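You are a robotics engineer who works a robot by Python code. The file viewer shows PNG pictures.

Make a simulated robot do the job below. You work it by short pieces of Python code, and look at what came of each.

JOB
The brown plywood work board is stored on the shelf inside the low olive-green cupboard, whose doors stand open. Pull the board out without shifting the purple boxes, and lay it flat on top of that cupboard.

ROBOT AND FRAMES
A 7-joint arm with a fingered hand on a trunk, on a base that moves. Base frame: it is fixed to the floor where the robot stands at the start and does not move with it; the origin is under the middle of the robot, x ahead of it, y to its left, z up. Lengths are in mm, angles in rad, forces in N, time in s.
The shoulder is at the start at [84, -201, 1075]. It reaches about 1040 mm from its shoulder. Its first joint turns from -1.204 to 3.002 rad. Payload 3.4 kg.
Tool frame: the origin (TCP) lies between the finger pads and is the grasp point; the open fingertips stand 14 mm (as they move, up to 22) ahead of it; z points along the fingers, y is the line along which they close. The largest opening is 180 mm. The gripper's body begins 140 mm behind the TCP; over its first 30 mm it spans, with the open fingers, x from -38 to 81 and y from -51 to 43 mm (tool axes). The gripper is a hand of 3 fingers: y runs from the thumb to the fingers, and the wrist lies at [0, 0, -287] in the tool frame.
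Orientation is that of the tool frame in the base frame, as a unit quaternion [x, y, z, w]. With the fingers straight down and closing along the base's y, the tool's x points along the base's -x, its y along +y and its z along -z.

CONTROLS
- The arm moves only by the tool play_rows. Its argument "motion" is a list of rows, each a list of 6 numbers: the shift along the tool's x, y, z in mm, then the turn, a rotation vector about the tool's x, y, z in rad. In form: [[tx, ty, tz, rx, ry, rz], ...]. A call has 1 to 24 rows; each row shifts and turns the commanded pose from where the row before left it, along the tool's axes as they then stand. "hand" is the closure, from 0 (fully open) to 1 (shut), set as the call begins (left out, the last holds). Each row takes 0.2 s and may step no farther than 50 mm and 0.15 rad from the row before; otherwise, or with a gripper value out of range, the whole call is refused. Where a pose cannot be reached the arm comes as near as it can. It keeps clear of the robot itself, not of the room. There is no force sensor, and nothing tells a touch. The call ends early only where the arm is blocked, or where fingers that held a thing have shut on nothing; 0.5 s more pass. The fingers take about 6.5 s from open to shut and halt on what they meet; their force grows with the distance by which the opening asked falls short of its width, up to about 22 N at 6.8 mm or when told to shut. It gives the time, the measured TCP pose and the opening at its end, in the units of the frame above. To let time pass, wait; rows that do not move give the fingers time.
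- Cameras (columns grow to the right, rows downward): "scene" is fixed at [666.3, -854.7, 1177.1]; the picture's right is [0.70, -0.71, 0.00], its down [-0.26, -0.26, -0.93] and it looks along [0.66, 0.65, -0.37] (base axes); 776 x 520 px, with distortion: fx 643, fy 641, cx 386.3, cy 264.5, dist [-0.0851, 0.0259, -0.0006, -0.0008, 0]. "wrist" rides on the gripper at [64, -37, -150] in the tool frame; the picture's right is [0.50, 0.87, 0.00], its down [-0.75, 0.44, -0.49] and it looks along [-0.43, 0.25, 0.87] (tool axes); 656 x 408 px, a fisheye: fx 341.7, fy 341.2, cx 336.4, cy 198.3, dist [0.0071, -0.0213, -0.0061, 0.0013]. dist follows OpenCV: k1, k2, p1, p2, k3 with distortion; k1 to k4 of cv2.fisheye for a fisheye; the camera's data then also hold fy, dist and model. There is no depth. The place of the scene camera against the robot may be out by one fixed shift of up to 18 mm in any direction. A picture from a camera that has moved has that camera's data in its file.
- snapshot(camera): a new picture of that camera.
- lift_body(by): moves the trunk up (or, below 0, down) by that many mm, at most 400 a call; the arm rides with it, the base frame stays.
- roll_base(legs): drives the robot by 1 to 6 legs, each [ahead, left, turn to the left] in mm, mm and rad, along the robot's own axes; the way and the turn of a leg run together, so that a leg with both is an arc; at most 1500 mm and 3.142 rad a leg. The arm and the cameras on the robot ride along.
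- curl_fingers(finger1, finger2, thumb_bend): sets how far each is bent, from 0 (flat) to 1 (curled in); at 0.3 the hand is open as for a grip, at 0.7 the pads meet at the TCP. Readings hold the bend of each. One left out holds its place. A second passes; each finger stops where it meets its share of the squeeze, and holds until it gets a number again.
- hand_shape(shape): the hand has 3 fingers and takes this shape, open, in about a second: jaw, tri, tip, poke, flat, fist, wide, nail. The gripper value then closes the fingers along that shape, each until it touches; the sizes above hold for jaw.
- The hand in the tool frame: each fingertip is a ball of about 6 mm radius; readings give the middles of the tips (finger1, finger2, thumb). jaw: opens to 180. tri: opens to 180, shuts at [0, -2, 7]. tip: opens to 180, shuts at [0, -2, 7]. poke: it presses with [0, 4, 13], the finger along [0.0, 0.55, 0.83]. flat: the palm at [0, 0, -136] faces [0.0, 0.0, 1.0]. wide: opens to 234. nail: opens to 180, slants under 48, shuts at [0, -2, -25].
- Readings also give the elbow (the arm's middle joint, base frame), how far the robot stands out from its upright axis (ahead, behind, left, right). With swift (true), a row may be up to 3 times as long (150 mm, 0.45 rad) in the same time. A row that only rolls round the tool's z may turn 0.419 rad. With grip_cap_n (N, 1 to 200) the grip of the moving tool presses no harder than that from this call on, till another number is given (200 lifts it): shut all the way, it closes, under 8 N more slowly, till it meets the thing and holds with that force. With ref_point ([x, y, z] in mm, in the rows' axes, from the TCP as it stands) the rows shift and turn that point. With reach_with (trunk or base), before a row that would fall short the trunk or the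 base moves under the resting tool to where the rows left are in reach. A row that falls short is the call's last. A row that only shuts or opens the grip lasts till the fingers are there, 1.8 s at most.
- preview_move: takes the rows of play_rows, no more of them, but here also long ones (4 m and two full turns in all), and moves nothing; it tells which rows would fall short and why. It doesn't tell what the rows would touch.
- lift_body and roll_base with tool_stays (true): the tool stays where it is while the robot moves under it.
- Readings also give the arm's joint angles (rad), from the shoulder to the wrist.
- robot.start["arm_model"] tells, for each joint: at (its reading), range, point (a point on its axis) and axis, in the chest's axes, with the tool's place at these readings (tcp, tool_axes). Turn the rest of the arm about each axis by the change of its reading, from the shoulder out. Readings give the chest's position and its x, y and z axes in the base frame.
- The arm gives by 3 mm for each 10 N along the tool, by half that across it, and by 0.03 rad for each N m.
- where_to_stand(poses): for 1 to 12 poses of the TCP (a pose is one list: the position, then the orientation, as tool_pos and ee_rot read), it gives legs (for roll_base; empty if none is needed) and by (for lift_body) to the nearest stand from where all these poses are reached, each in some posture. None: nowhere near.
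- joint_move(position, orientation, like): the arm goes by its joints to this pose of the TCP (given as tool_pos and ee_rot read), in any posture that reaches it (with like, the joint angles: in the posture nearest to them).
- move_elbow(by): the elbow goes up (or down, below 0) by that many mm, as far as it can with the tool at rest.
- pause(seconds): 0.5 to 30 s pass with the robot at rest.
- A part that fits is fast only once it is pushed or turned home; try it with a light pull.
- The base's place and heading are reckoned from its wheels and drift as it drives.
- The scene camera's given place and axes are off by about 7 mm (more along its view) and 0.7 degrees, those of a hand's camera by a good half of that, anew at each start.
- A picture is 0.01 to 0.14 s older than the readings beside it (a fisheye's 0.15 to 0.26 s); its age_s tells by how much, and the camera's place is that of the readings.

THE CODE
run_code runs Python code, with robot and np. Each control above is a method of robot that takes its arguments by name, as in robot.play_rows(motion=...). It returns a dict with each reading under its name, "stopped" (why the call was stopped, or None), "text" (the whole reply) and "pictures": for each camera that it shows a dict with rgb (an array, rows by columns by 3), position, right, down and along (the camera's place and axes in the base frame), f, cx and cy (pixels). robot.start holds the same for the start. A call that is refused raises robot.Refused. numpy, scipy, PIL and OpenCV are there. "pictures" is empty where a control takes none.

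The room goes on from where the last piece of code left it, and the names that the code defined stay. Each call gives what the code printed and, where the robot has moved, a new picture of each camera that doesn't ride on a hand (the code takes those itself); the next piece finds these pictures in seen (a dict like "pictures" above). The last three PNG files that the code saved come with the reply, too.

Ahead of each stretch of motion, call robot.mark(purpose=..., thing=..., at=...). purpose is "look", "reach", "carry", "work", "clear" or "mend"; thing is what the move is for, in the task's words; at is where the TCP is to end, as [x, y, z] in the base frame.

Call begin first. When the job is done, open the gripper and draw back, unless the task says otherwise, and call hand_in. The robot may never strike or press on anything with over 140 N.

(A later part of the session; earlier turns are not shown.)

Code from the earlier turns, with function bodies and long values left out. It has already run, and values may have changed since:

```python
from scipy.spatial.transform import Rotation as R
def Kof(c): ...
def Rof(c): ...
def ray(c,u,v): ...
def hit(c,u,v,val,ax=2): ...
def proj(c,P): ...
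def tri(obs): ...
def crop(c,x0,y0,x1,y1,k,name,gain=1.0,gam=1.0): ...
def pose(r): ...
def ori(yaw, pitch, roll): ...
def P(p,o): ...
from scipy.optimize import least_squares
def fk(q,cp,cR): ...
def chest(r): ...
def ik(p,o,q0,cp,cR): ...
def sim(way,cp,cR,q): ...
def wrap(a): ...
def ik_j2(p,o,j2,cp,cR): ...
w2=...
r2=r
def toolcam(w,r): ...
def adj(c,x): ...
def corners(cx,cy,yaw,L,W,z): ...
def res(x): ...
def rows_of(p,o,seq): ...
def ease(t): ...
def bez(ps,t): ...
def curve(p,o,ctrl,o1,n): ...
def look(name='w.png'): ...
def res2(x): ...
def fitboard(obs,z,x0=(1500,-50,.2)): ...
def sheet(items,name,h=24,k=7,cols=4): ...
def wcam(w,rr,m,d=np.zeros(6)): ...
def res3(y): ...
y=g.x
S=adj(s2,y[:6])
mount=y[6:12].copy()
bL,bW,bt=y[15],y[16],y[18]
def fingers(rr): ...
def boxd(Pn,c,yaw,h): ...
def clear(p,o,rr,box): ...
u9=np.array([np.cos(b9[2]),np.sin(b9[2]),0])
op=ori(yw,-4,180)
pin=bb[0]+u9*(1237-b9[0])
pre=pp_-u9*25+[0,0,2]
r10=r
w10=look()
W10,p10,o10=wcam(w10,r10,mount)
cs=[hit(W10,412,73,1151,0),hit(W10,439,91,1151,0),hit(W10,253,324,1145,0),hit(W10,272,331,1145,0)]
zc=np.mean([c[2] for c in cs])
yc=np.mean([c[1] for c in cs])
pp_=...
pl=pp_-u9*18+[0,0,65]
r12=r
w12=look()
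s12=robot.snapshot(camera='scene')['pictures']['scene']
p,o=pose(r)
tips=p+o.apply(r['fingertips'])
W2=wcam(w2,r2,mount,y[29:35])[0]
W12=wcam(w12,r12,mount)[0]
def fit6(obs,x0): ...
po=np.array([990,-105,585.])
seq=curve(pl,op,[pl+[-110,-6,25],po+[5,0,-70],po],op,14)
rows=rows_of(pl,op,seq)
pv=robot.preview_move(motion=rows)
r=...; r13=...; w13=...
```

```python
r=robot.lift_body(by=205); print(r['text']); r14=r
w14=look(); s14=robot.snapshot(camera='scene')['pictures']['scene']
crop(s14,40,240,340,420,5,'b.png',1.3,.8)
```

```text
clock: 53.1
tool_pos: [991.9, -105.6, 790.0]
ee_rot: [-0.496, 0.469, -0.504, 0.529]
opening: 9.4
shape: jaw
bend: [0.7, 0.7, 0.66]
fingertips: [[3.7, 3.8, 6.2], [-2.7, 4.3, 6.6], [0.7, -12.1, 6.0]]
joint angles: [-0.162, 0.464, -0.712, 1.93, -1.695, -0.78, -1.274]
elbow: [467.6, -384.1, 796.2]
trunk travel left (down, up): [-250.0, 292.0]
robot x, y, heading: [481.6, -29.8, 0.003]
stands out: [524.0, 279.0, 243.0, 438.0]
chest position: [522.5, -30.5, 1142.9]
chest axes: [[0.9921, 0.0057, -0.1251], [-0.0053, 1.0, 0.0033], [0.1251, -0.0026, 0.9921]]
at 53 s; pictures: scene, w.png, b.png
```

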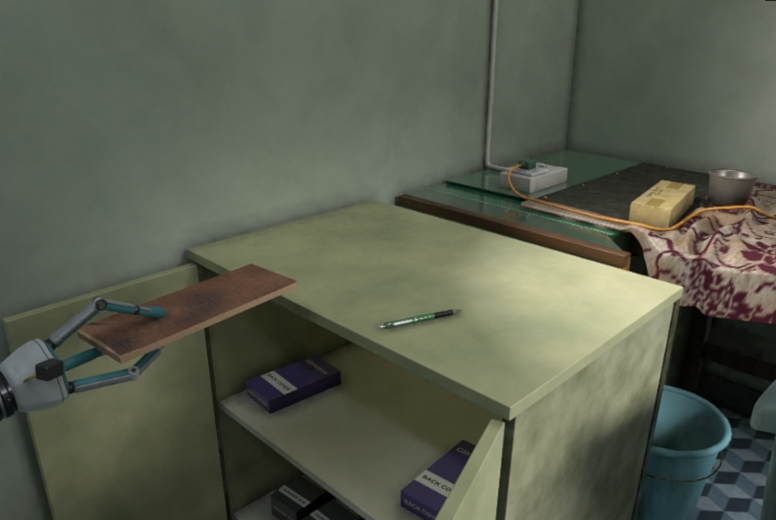

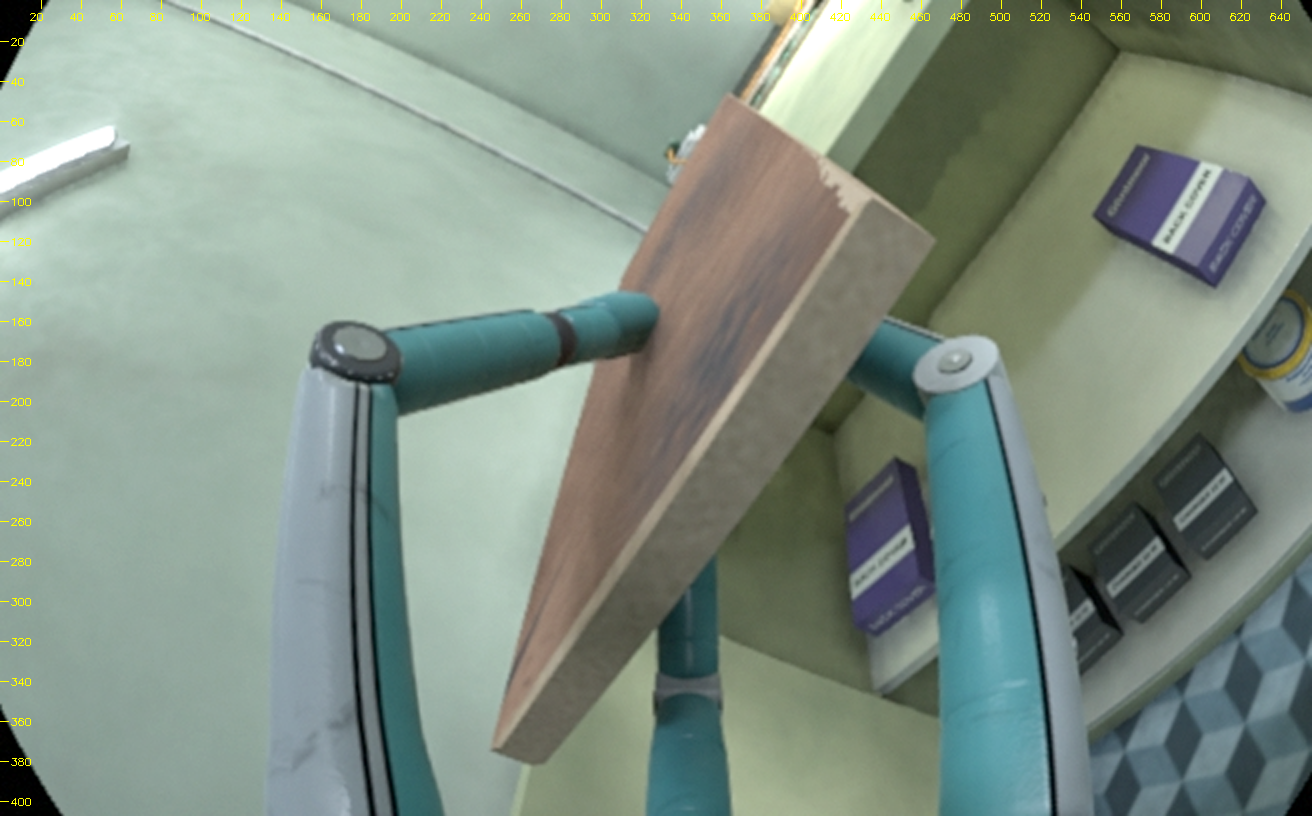

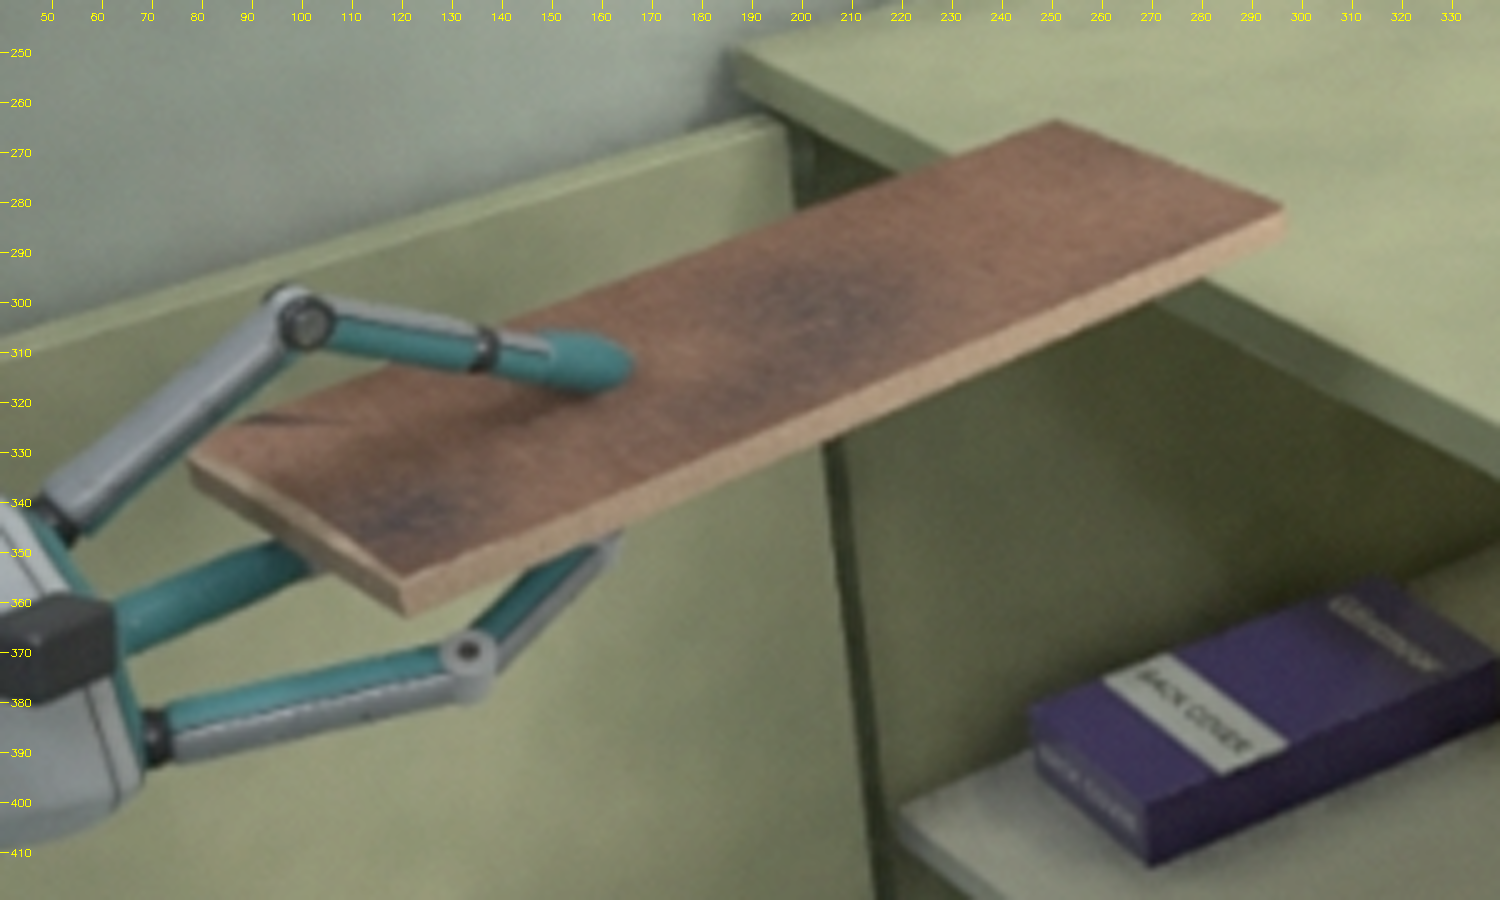

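```python
W13=wcam(w13,r13,mount)[0]; W14,p14,o14=wcam(w14,r14,mount)
ob=[(W13,259,0.5),(W13,219,63),(W13,185,158),(W14,457,0.5),(W14,411,71),(S,186.5,250),(S,510,409),(S,280,295)]
def f(z):
    a=np.array([z[0],-60,z[1]]); d=np.array([z[2],1,0]); out=[]
    for c,u,v in ob:
        n=np.cross(d,ray(c,u,v)); out.append((a-c['position'])@n/np.linalg.norm(n))
    return out
g=least_squares(f,[1229,733,0],x_scale='jac'); print(g.x,g.fun); xe,zt,sk=g.x
z6,e=fit6([(S,0,(77,330.5),1),(S,1,(120,355.7),1),(S,2,(297.5,280.7),1),(S,3,(251,263),1),(W14,0,(245,374),3),(W14,1,(438,97),5),(W14,2,(363.5,46),1.5)],[1050,-100,800,0,0,.05]); print(z6,e)
Rb=R.from_euler('xyz',z6[3:]); print(p14,o14.inv().apply(z6[:3]-p14),proj(S,p14+o14.apply(r14['fingertips'])))
sheet([('',c,(u,v)) for c,u,v in [(w13,259,.5),(w13,219,63),(w13,185,158),(w14,457,.5),(w14,411,71),(s14,186.5,250),(s14,510,409),(s14,280,295)]],'a.png')
```

```text
[1228.062  738.23     0.007] [-9.632  1.659 -0.516  8.285  6.873 -2.888 -4.274 -1.357]
[1047.773 -103.318  798.021   -0.039   -0.027    0.069] [-0.833 -3.125  0.747 -1.337  3.056 -1.379 -0.525  0.02   1.476  3.897
  1.272 -0.302  0.967  0.478]
[ 991.762 -105.813  790.294] [ 0.439 -3.914 56.459] [[165.363 321.389]
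 [163.168 320.166]
 [161.899 310.286]]
at 53 s; pictures: a.png
```

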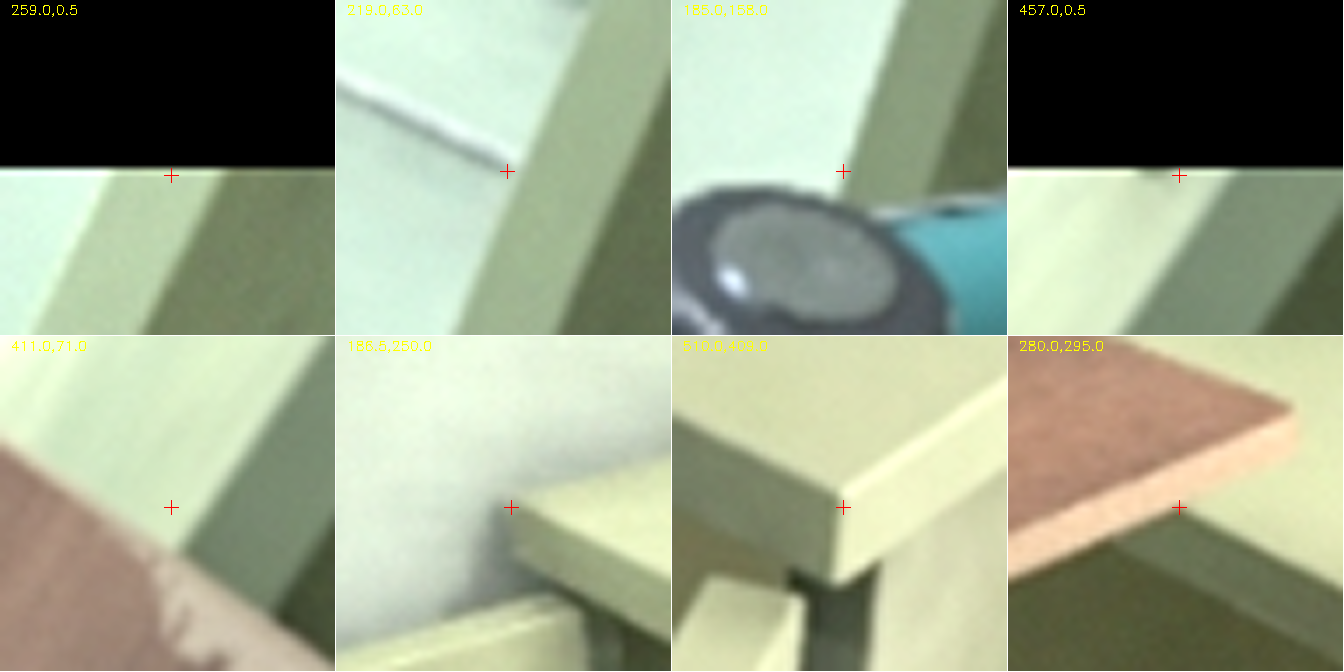

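```python
ob=[(W13,250.3,0.5),(W13,221,63),(W13,185.7,158),(W14,464,0.5),(W14,417,71),(S,186.5,250),(S,509.5,408),(S,280,295)]
g=least_squares(f,[1229,733,0],x_scale='jac'); print(g.x,g.fun); xe,zt,sk=g.x
ob=ob[:5]; g=least_squares(lambda z:f([z[0],z[1],sk]),[1229,733]); print('wrist only',g.x,g.fun)
ol=ori(-.5,-2.4,180)
ph=np.array([1205,-55,748.])
p,o=pose(r)
seq=curve(p,o,[p+[110,25,0],ph+[-12,0,22],ph],ol,12)
rows=rows_of(p,o,seq); pv=robot.preview_move(motion=rows); print(pv['text'])
if pv['text'].startswith('every row') and zt<740 and xe>1224:
    robot.mark(purpose='carry',thing='brown plywood work board',at=[1205,-55,735])
    r=robot.play_rows(motion=rows); print(r['text']); r15=r
    w15=look(); s15=robot.snapshot(camera='scene')['pictures']['scene']
    crop(s15,170,240,410,390,6,'b.png',1.3,.8)
```

```text
[1226.28   737.69     0.008] [-0.666 -0.65  -1.431  2.925  2.216 -1.662 -1.543  0.147]
wrist only [1233.088  738.941] [ 0.253  0.269 -0.525  0.362 -0.359]
every row is in reach
fingertips at the last pose, as now bent (base frame): [[1210.0, -60.0, 745.0], [1211.0, -53.0, 745.0], [1210.0, -56.0, 761.0]]
clock: 56.0
tool_pos: [1204.7, -56.3, 748.1]
ee_rot: [0.487, -0.492, 0.511, -0.51]
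opening: 9.4
shape: jaw
bend: [0.7, 0.7, 0.66]
fingertips: [[3.7, 3.8, 6.2], [-2.7, 4.3, 6.6], [0.7, -12.1, 6.0]]
joint angles: [0.304, 0.164, -0.686, 1.349, -1.632, -0.667, -1.22]
elbow: [633.1, -272.1, 772.7]
joints allow a turn about the tool's z of: [4.189, -1.745]
trunk travel left (down, up): [-250.0, 292.0]
robot x, y, heading: [481.6, -29.8, 0.003]
stands out: [737.0, 278.0, 243.0, 327.0]
chest position: [522.8, -30.9, 1142.7]
chest axes: [[0.992, 0.0056, -0.1264], [-0.0053, 1.0, 0.0025], [0.1264, -0.0018, 0.992]]
at 56 s; pictures: scene, w.png, b.png
```

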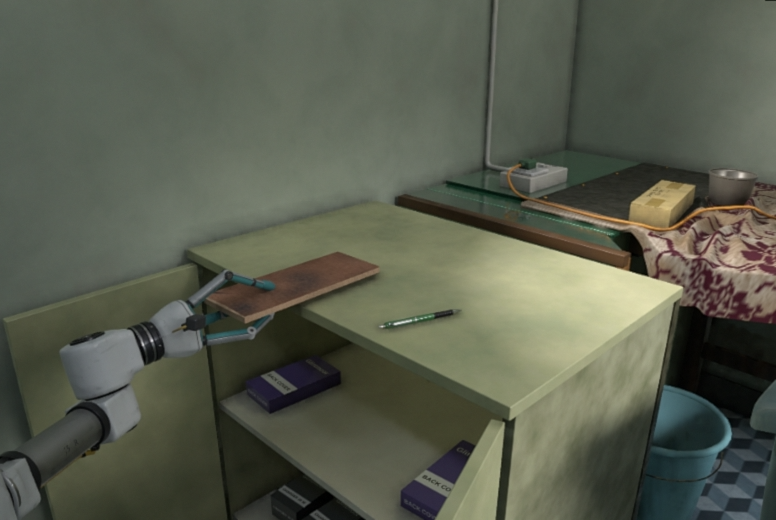

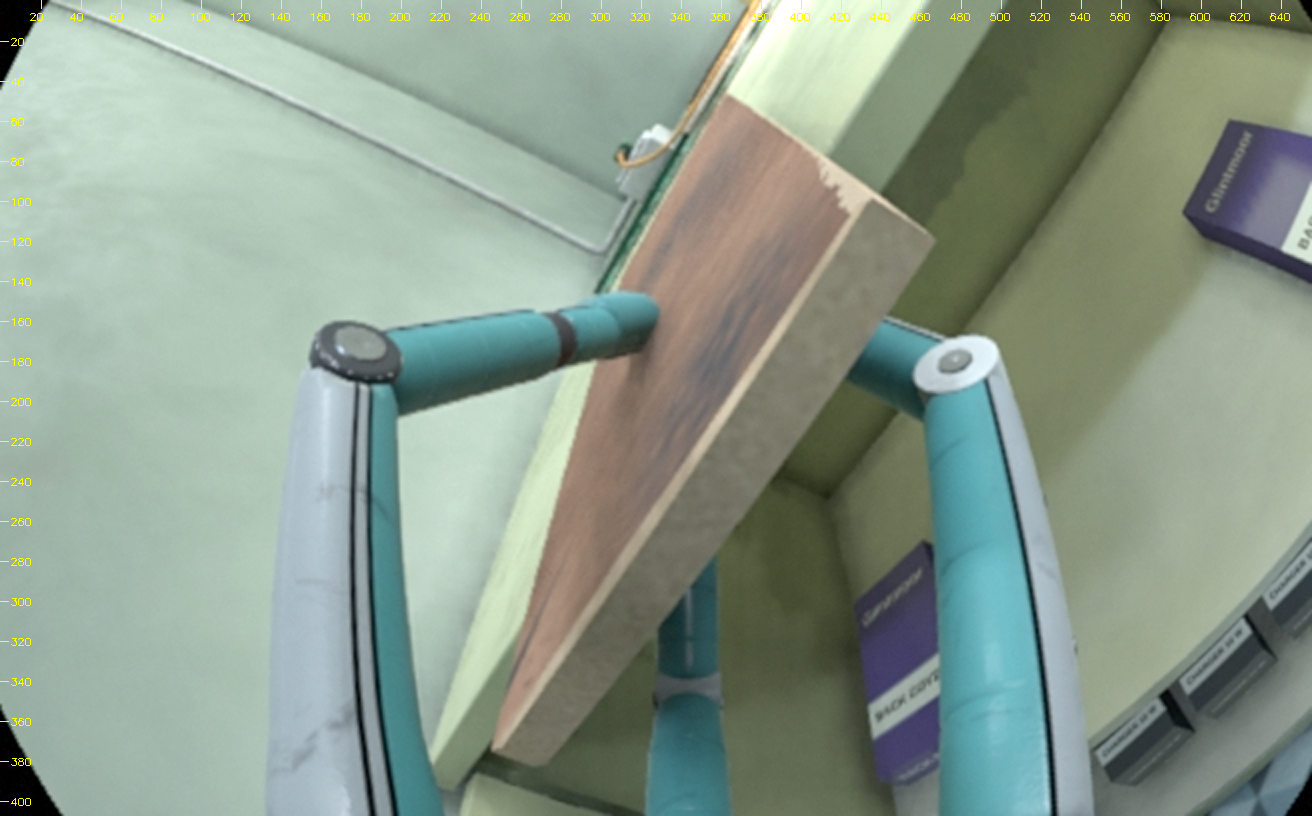

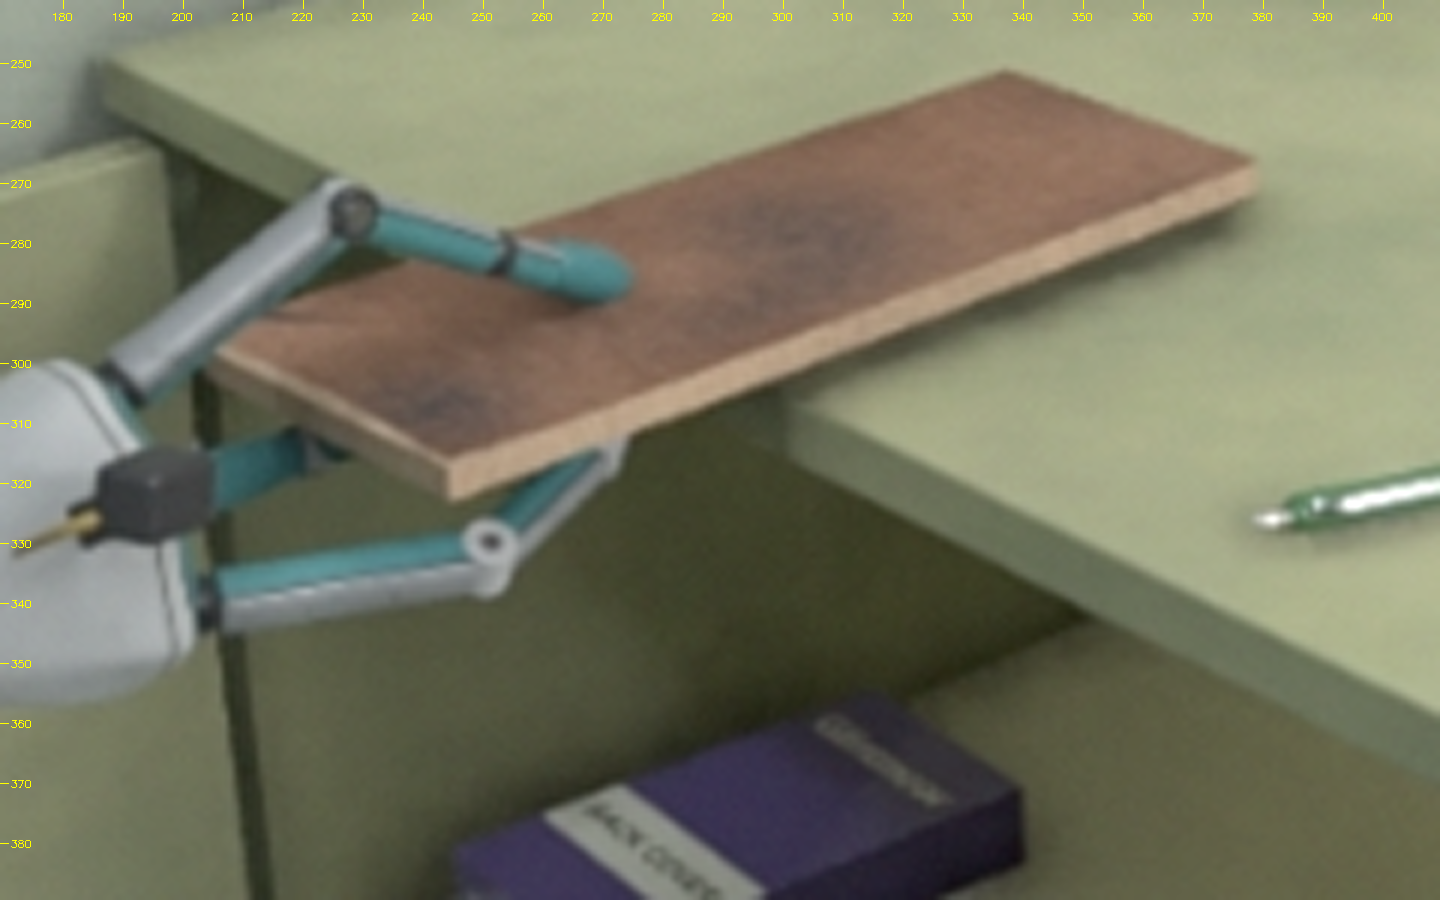

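```python
W15,p15,o15=wcam(w15,r15,mount); t15=p15+o15.apply(r15['fingertips']); print(t15,proj(S,t15))
def edgept(c,u,v,h=6):
    row=c['rgb'][v-1:v+2,u-h:u+h+1].astype(float).mean((0,2)); gq=np.abs(np.diff(row))**3
    return u-h+.5+(gq*np.arange(len(gq))).sum()/gq.sum(),v
e15=[edgept(w15,457,3),edgept(w15,438,38),edgept(w15,421,72),edgept(w15,225,364)]; print(e15)
d=proj(S,t15)[2]-[270,285]
ob=[(W13,250.3,0.5),(W13,221,63),(W13,185.7,158),(W14,464,0.5),(W14,417,71)]+[(W15,*e) for e in e15]
g=least_squares(lambda z:f([z[0],z[1],.009]),[1229,733]); print('wrist',g.x,g.fun)
ob+=[(S,280+d[0],295+d[1]),(S,320+d[0],315+d[1])]
g=least_squares(lambda z:f([z[0],z[1],.009]),[1229,733]); print('all',g.x,g.fun); xe,zt=g.x
print(fit6([(S,0,(205+d[0],297+d[1]),1),(S,1,(245+d[0],317+d[1]),1),(S,2,(380+d[0],266+d[1]),1),(S,3,(337.5+d[0],250.7+d[1]),1),(W15,0,(245,374),3),(W15,1,(438,97),5),(W15,2,(363.5,46),1.5)],[1260,-60,757,0,0,.0]))
```

```text
[[1210.661  -59.562  744.689]
 [1211.12   -53.163  744.228]
 [1209.802  -56.609  760.576]] [[273.953 294.87 ]
 [271.844 293.905]
 [271.897 285.494]]
[(np.float64(460.8951253913137), 3), (np.float64(438.26555382473674), 38), (np.float64(416.593848440803), 72), (np.float64(226.92900905455951), 364)]
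wrist [1231.353  738.413] [ 0.204  0.235 -0.529  1.243  0.514 -0.353 -0.424 -0.62  -0.281]
all [1228.533  738.283] [-0.546 -0.515 -1.274  1.923  1.199  0.398  0.328  0.135  0.469 -1.051
 -1.639]
(array([1264.671,  -56.358,  754.821,   -0.023,   -0.006,    0.008]), array([-1.928, -2.491,  0.704, -0.946,  1.893, -0.683, -0.617, -0.254,
        1.761,  1.092,  0.608, -0.105,  0.723,  0.238]))
at 56 s; pictures: none, as the robot has not moved
```

```python
ps=ph+[3.5,0,-10.5]
robot.mark(purpose='carry',thing='brown plywood work board',at=ps.tolist())
r=robot.play_rows(motion=rows_of(ph,ol,curve(ph,ol,[ps+[0,0,5],ps],ol,4))); print(r['text'])
wa=look('a.png')
robot.mark(purpose='clear',thing='brown plywood work board',at=ps.tolist())
pr=ps+[-8,0,0]
r=robot.play_rows(motion=rows_of(ps,ol,[(ps,ol)]*8+[(ps+[-3,0,0],ol),(pr,ol)]),hand=0.64); print(r['text']); r16=r
w16=look(); s16=robot.snapshot(camera='scene')['pictures']['scene']
crop(s16,170,240,410,390,6,'b.png',1.3,.8)
```

```text
clock: 57.1
tool_pos: [1208.3, -56.1, 739.1]
ee_rot: [0.487, -0.491, 0.511, -0.511]
opening: 9.4
shape: jaw
bend: [0.7, 0.71, 0.66]
fingertips: [[3.7, 3.8, 6.2], [-2.7, 4.3, 6.6], [0.7, -12.1, 6.0]]
joint angles: [0.319, 0.168, -0.698, 1.309, -1.658, -0.677, -1.169]
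elbow: [640.2, -272.9, 771.7]
joints allow a turn about the tool's z of: [4.189, -2.443]
trunk travel left (down, up): [-250.0, 292.0]
robot x, y, heading: [481.7, -29.8, 0.003]
stands out: [740.0, 278.0, 243.0, 329.0]
chest position: [522.3, -30.9, 1142.8]
chest axes: [[0.992, 0.0056, -0.1259], [-0.0053, 1.0, 0.0025], [0.1259, -0.0019, 0.992]]
clock: 60.8
tool_pos: [1200.0, -56.4, 736.9]
ee_rot: [0.487, -0.491, 0.511, -0.511]
opening: 64.0
shape: jaw
bend: [0.56, 0.56, 0.56]
fingertips: [[33.3, 18.8, 7.1], [-33.2, 18.6, 8.3], [-0.6, -39.3, 6.6]]
joint angles: [0.302, 0.173, -0.7, 1.326, -1.66, -0.682, -1.175]
elbow: [633.1, -275.2, 769.1]
joints allow a turn about the tool's z of: [4.189, -2.443]
trunk travel left (down, up): [-250.0, 292.0]
robot x, y, heading: [481.6, -29.8, 0.003]
stands out: [734.0, 278.0, 243.0, 331.0]
chest position: [522.4, -30.9, 1142.7]
chest axes: [[0.992, 0.0056, -0.1261], [-0.0053, 1.0, 0.0025], [0.1261, -0.0018, 0.992]]
at 61 s; pictures: scene, a.png, w.png, b.png
```

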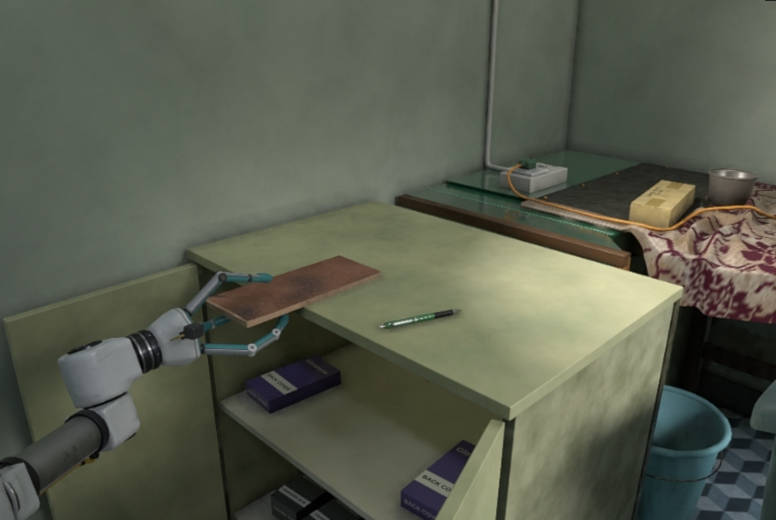

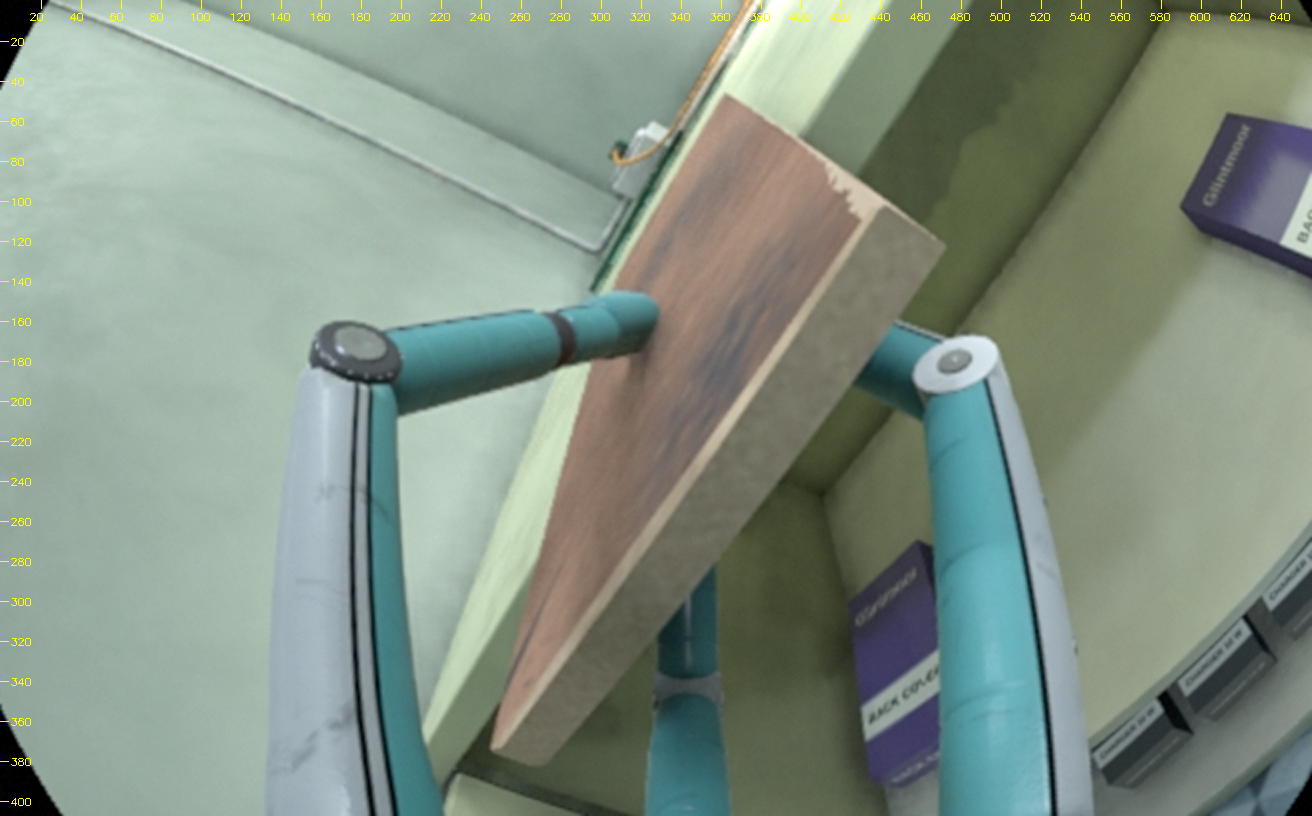

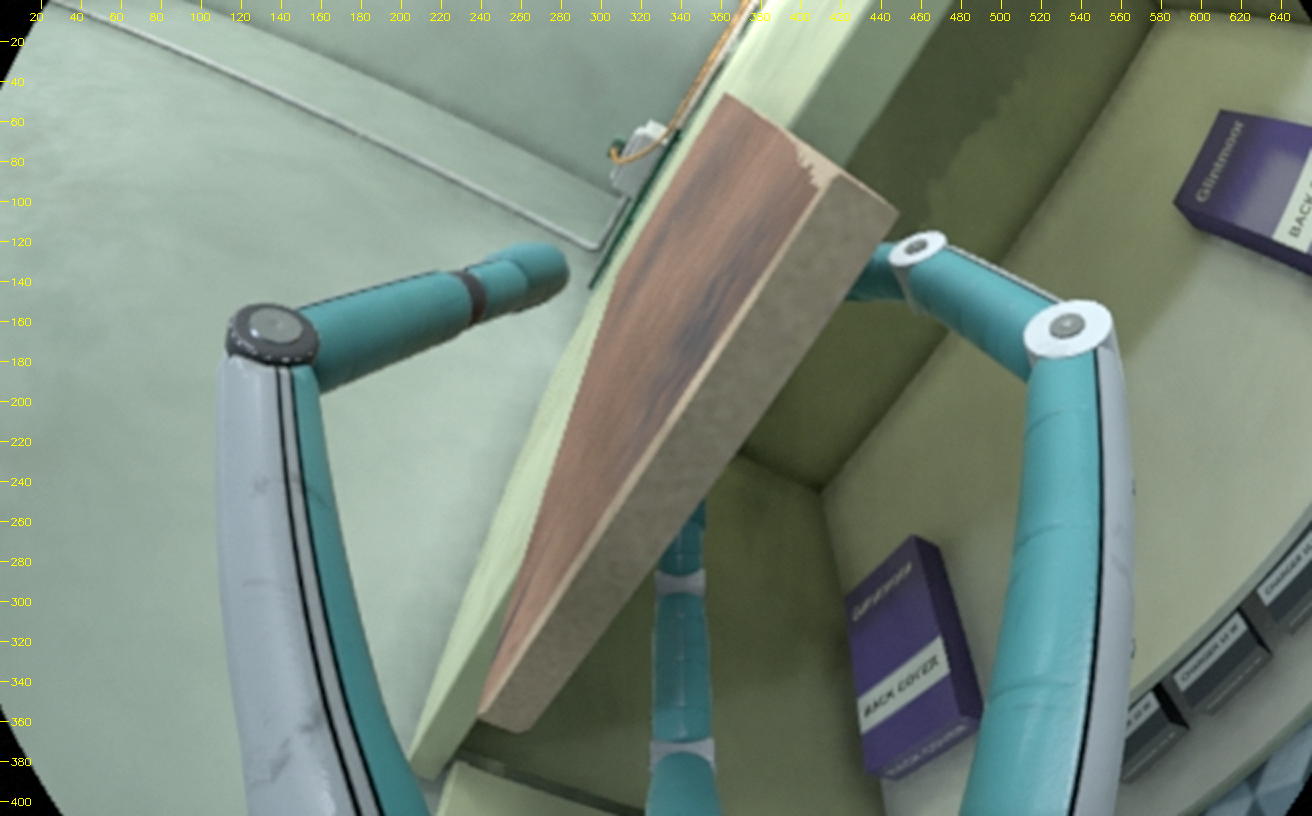

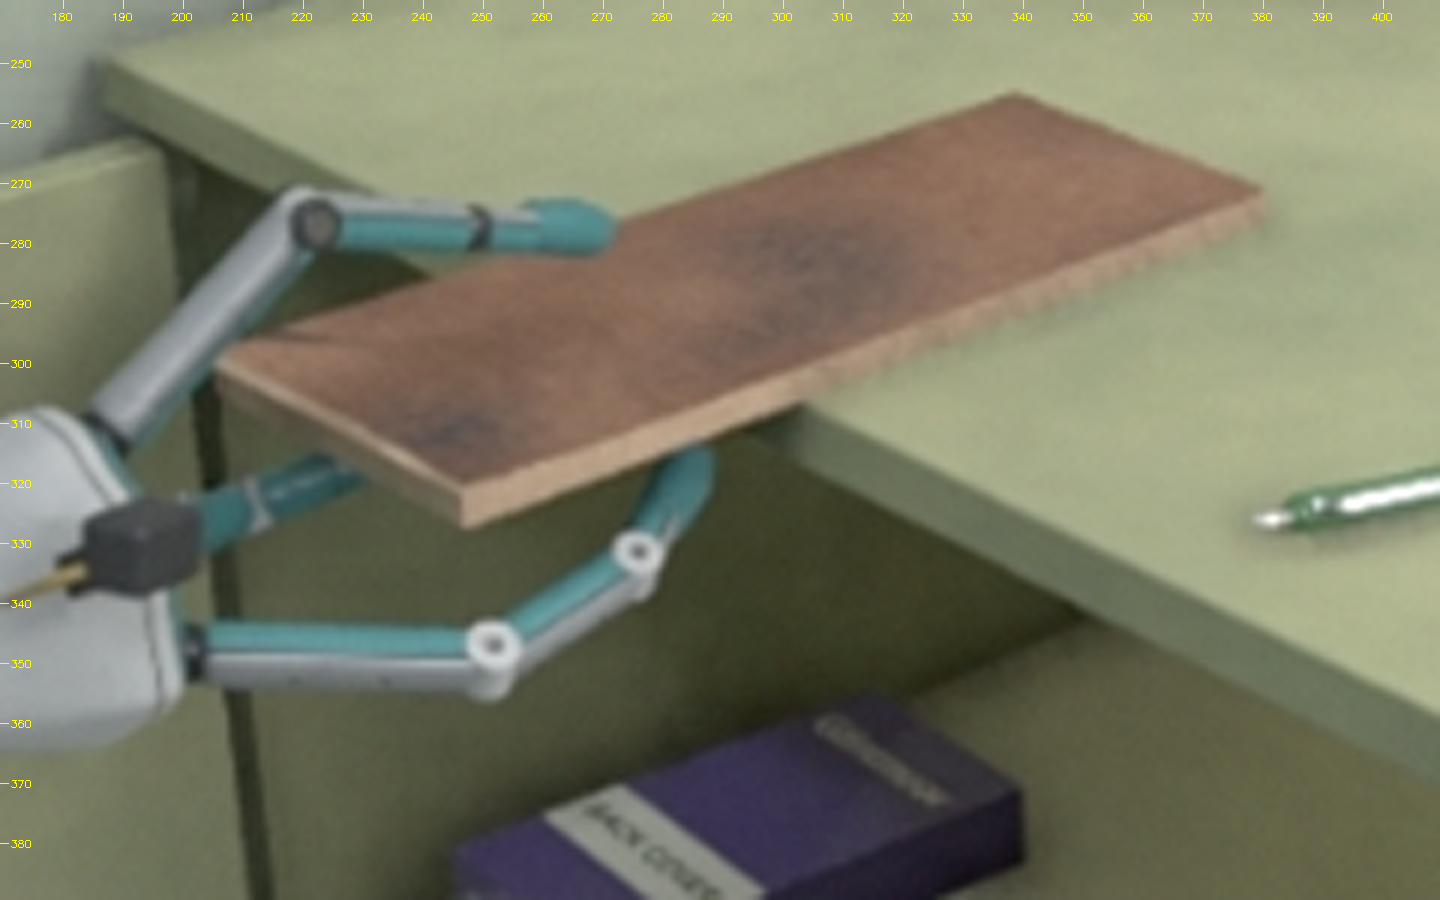

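```python
W16,p16,o16=wcam(w16,r16,mount)
print([hit(W16,u,v,1124,0) for u,v in ((420,85),(449,105),(239,359),(261,366))])
tl=np.array([0,18.7,7.5]); t0=pr+ol.apply(tl); oq=ori(-.5,32,180); t1=np.array([1106,-55,744.5])
sq=curve(t0,ol,[t0+[-85,0,-4],[1088,-55,716],[1094,-55,742],t1],oq,13)
seq=[(a-c.apply(tl),c) for a,c in sq]; pq=seq[-1][0]
bb=(np.array([1267,-56,743.]),0,np.array([bL,bW,9])/2)
cl=[clear(a,c,39,bb) for a,c in seq]; print(cl)
rows=rows_of(pr,ol,seq)
pv=robot.preview_move(motion=rows_of(pr,ol,seq+[(pq+[20*i,0,3],oq) for i in range(1,10)])); print(pv['text'])
if pv['text'].startswith('every row') and np.min(cl)>4:
    robot.mark(purpose='reach',thing='brown plywood work board',at=pq.tolist())
    r=robot.play_rows(motion=rows); print(r['text']); r17=r
    w17=look(); s17=robot.snapshot(camera='scene')['pictures']['scene']
    crop(s17,130,240,400,390,5,'b.png',1.3,.8)
    W17,p17,o17=wcam(w17,r17,mount); print(pq,p17+o17.apply(r['fingertips']),(oq.inv()*o17).as_rotvec())
```

```text
[array([1124.   , -116.241,  748.075]), array([1124.   , -116.111,  739.497]), array([1124.   ,    3.136,  747.778]), array([1124.   ,    1.905,  738.452])]
[[13.2, 13.2, 21.3], [13.9, 13.9, 20.6], [14.2, 14.2, 20.2], [13.7, 13.7, 20.4], [12.2, 12.2, 21.5], [13.7, 13.4, 23.7], [17.3, 16.8, 27.1], [19.3, 18.7, 30.8], [19.2, 18.6, 34.1], [17.8, 17.2, 36.7], [15.5, 14.9, 38.3], [13.2, 12.6, 38.8], [11.4, 10.8, 38.7]]
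every row is in reach
fingertips at the last pose, as now bent (base frame): [[1285.0, -89.0, 748.0], [1286.0, -23.0, 747.0], [1316.0, -56.0, 797.0]]
clock: 63.9
tool_pos: [1108.9, -55.6, 765.3]
ee_rot: [-0.614, 0.621, -0.344, 0.344]
opening: 64.1
shape: jaw
bend: [0.56, 0.56, 0.56]
fingertips: [[33.3, 18.8, 7.1], [-33.2, 18.6, 8.3], [-0.6, -39.3, 6.6]]
joint angles: [0.168, 0.014, -0.672, 1.991, -0.588, -1.201, -2.463]
elbow: [584.3, -215.5, 758.6]
joints allow a turn about the tool's z of: [0.524, -2.269]
trunk travel left (down, up): [-250.0, 292.0]
robot x, y, heading: [481.6, -29.8, 0.003]
stands out: [661.0, 278.0, 243.0, 275.0]
chest position: [523.0, -30.6, 1143.5]
chest axes: [[0.992, 0.0055, -0.1258], [-0.0053, 1.0, 0.002], [0.1258, -0.0013, 0.9921]]
[1109.549  -55.031  764.333] [[1104.824  -88.694  745.871]
 [1106.518  -22.205  745.74 ]
 [1135.242  -55.3    795.717]] [ 0.005 -0.003  0.004]
at 64 s; pictures: scene, w.png, b.png
```

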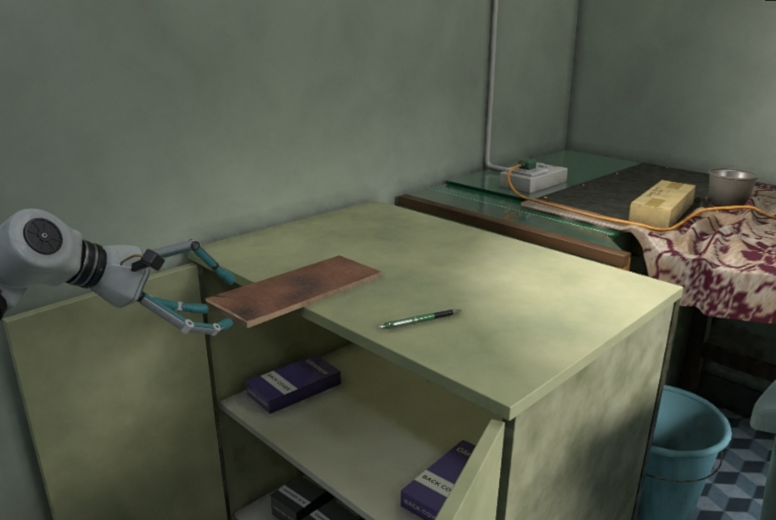

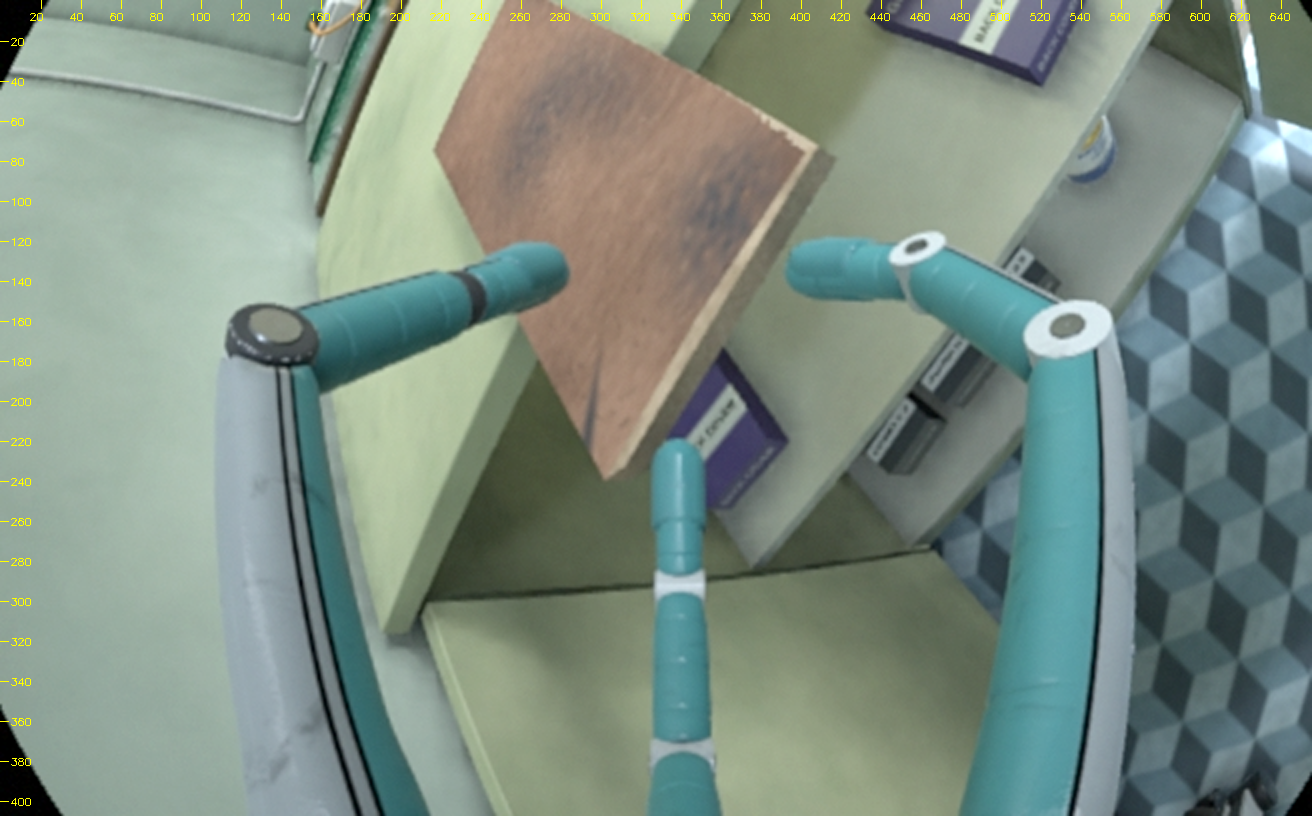

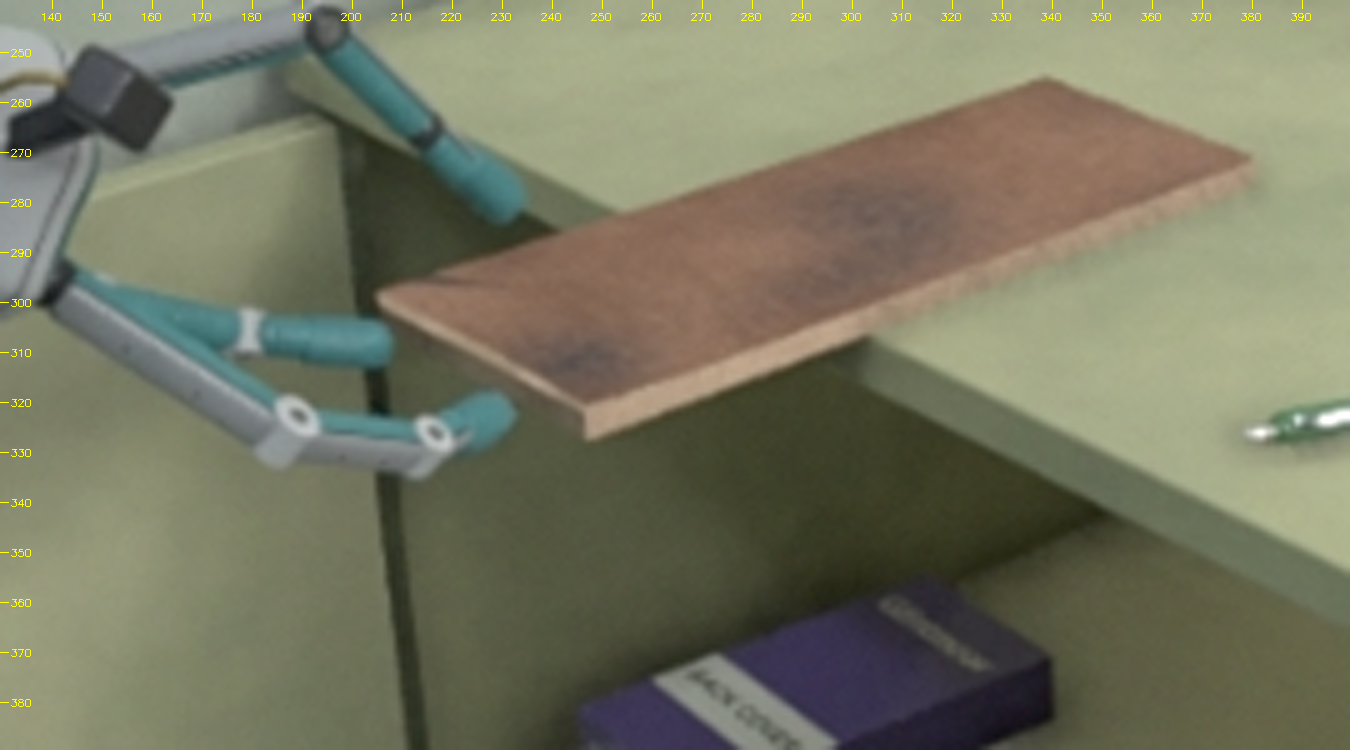

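```python
ck=[tri([(W17,408,72),(W16,420,85)]),tri([(W17,302,240),(W16,239,359)])]; print(ck)
n=16; seq=[]
for i in range(1,n+1):
    dx=162*ease(i/n); seq.append((pq+[dx,-dx*.009,np.interp(dx,[0,10,50,100],[0,-.5,0,2.6])],oq))
pf=seq[-1][0]
if abs(ck[0][0][2]-748)<2.5:
    robot.mark(purpose='work',thing='brown plywood work board',at=pf.tolist())
    r=robot.play_rows(motion=rows_of(pq,oq,seq)); print(r['text']); r18=r
    w18=look(); s18=robot.snapshot(camera='scene')['pictures']['scene']
    crop(s18,210,200,480,350,5,'b.png',1.3,.8)
    W18,p18,o18=wcam(w18,r18,mount); print(pf,p18+o18.apply(r['fingertips']))
```

```text
[(array([1124.26 , -115.972,  748.004]), [np.float64(0.26315890421853444), np.float64(0.26315890421853616)]), (array([1124.575,    3.844,  747.689]), [np.float64(0.10835422973839338), np.float64(0.1083542297385594)])]
clock: 67.5
tool_pos: [1271.2, -56.7, 767.1]
ee_rot: [-0.614, 0.622, -0.344, 0.343]
opening: 63.7
shape: jaw
bend: [0.56, 0.56, 0.56]
fingertips: [[33.5, 19.1, 6.9], [-33.2, 18.6, 8.3], [-0.6, -39.3, 6.6]]
joint angles: [0.524, -0.038, -0.569, 1.548, -0.408, -1.066, -2.459]
elbow: [718.3, -194.0, 800.0]
joints allow a turn about the tool's z of: [5.76, -2.269]
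trunk travel left (down, up): [-250.0, 292.0]
robot x, y, heading: [481.6, -29.8, 0.003]
stands out: [823.0, 278.0, 243.0, 269.0]
chest position: [524.3, -29.9, 1143.5]
chest axes: [[0.992, 0.0055, -0.1263], [-0.0053, 1.0, 0.0019], [0.1263, -0.0012, 0.992]]
[1271.549  -56.489  766.933] [[1266.261  -89.89   747.556]
 [1268.394  -23.207  747.567]
 [1297.151  -56.345  797.496]]
at 67 s; pictures: scene, w.png, b.png
```

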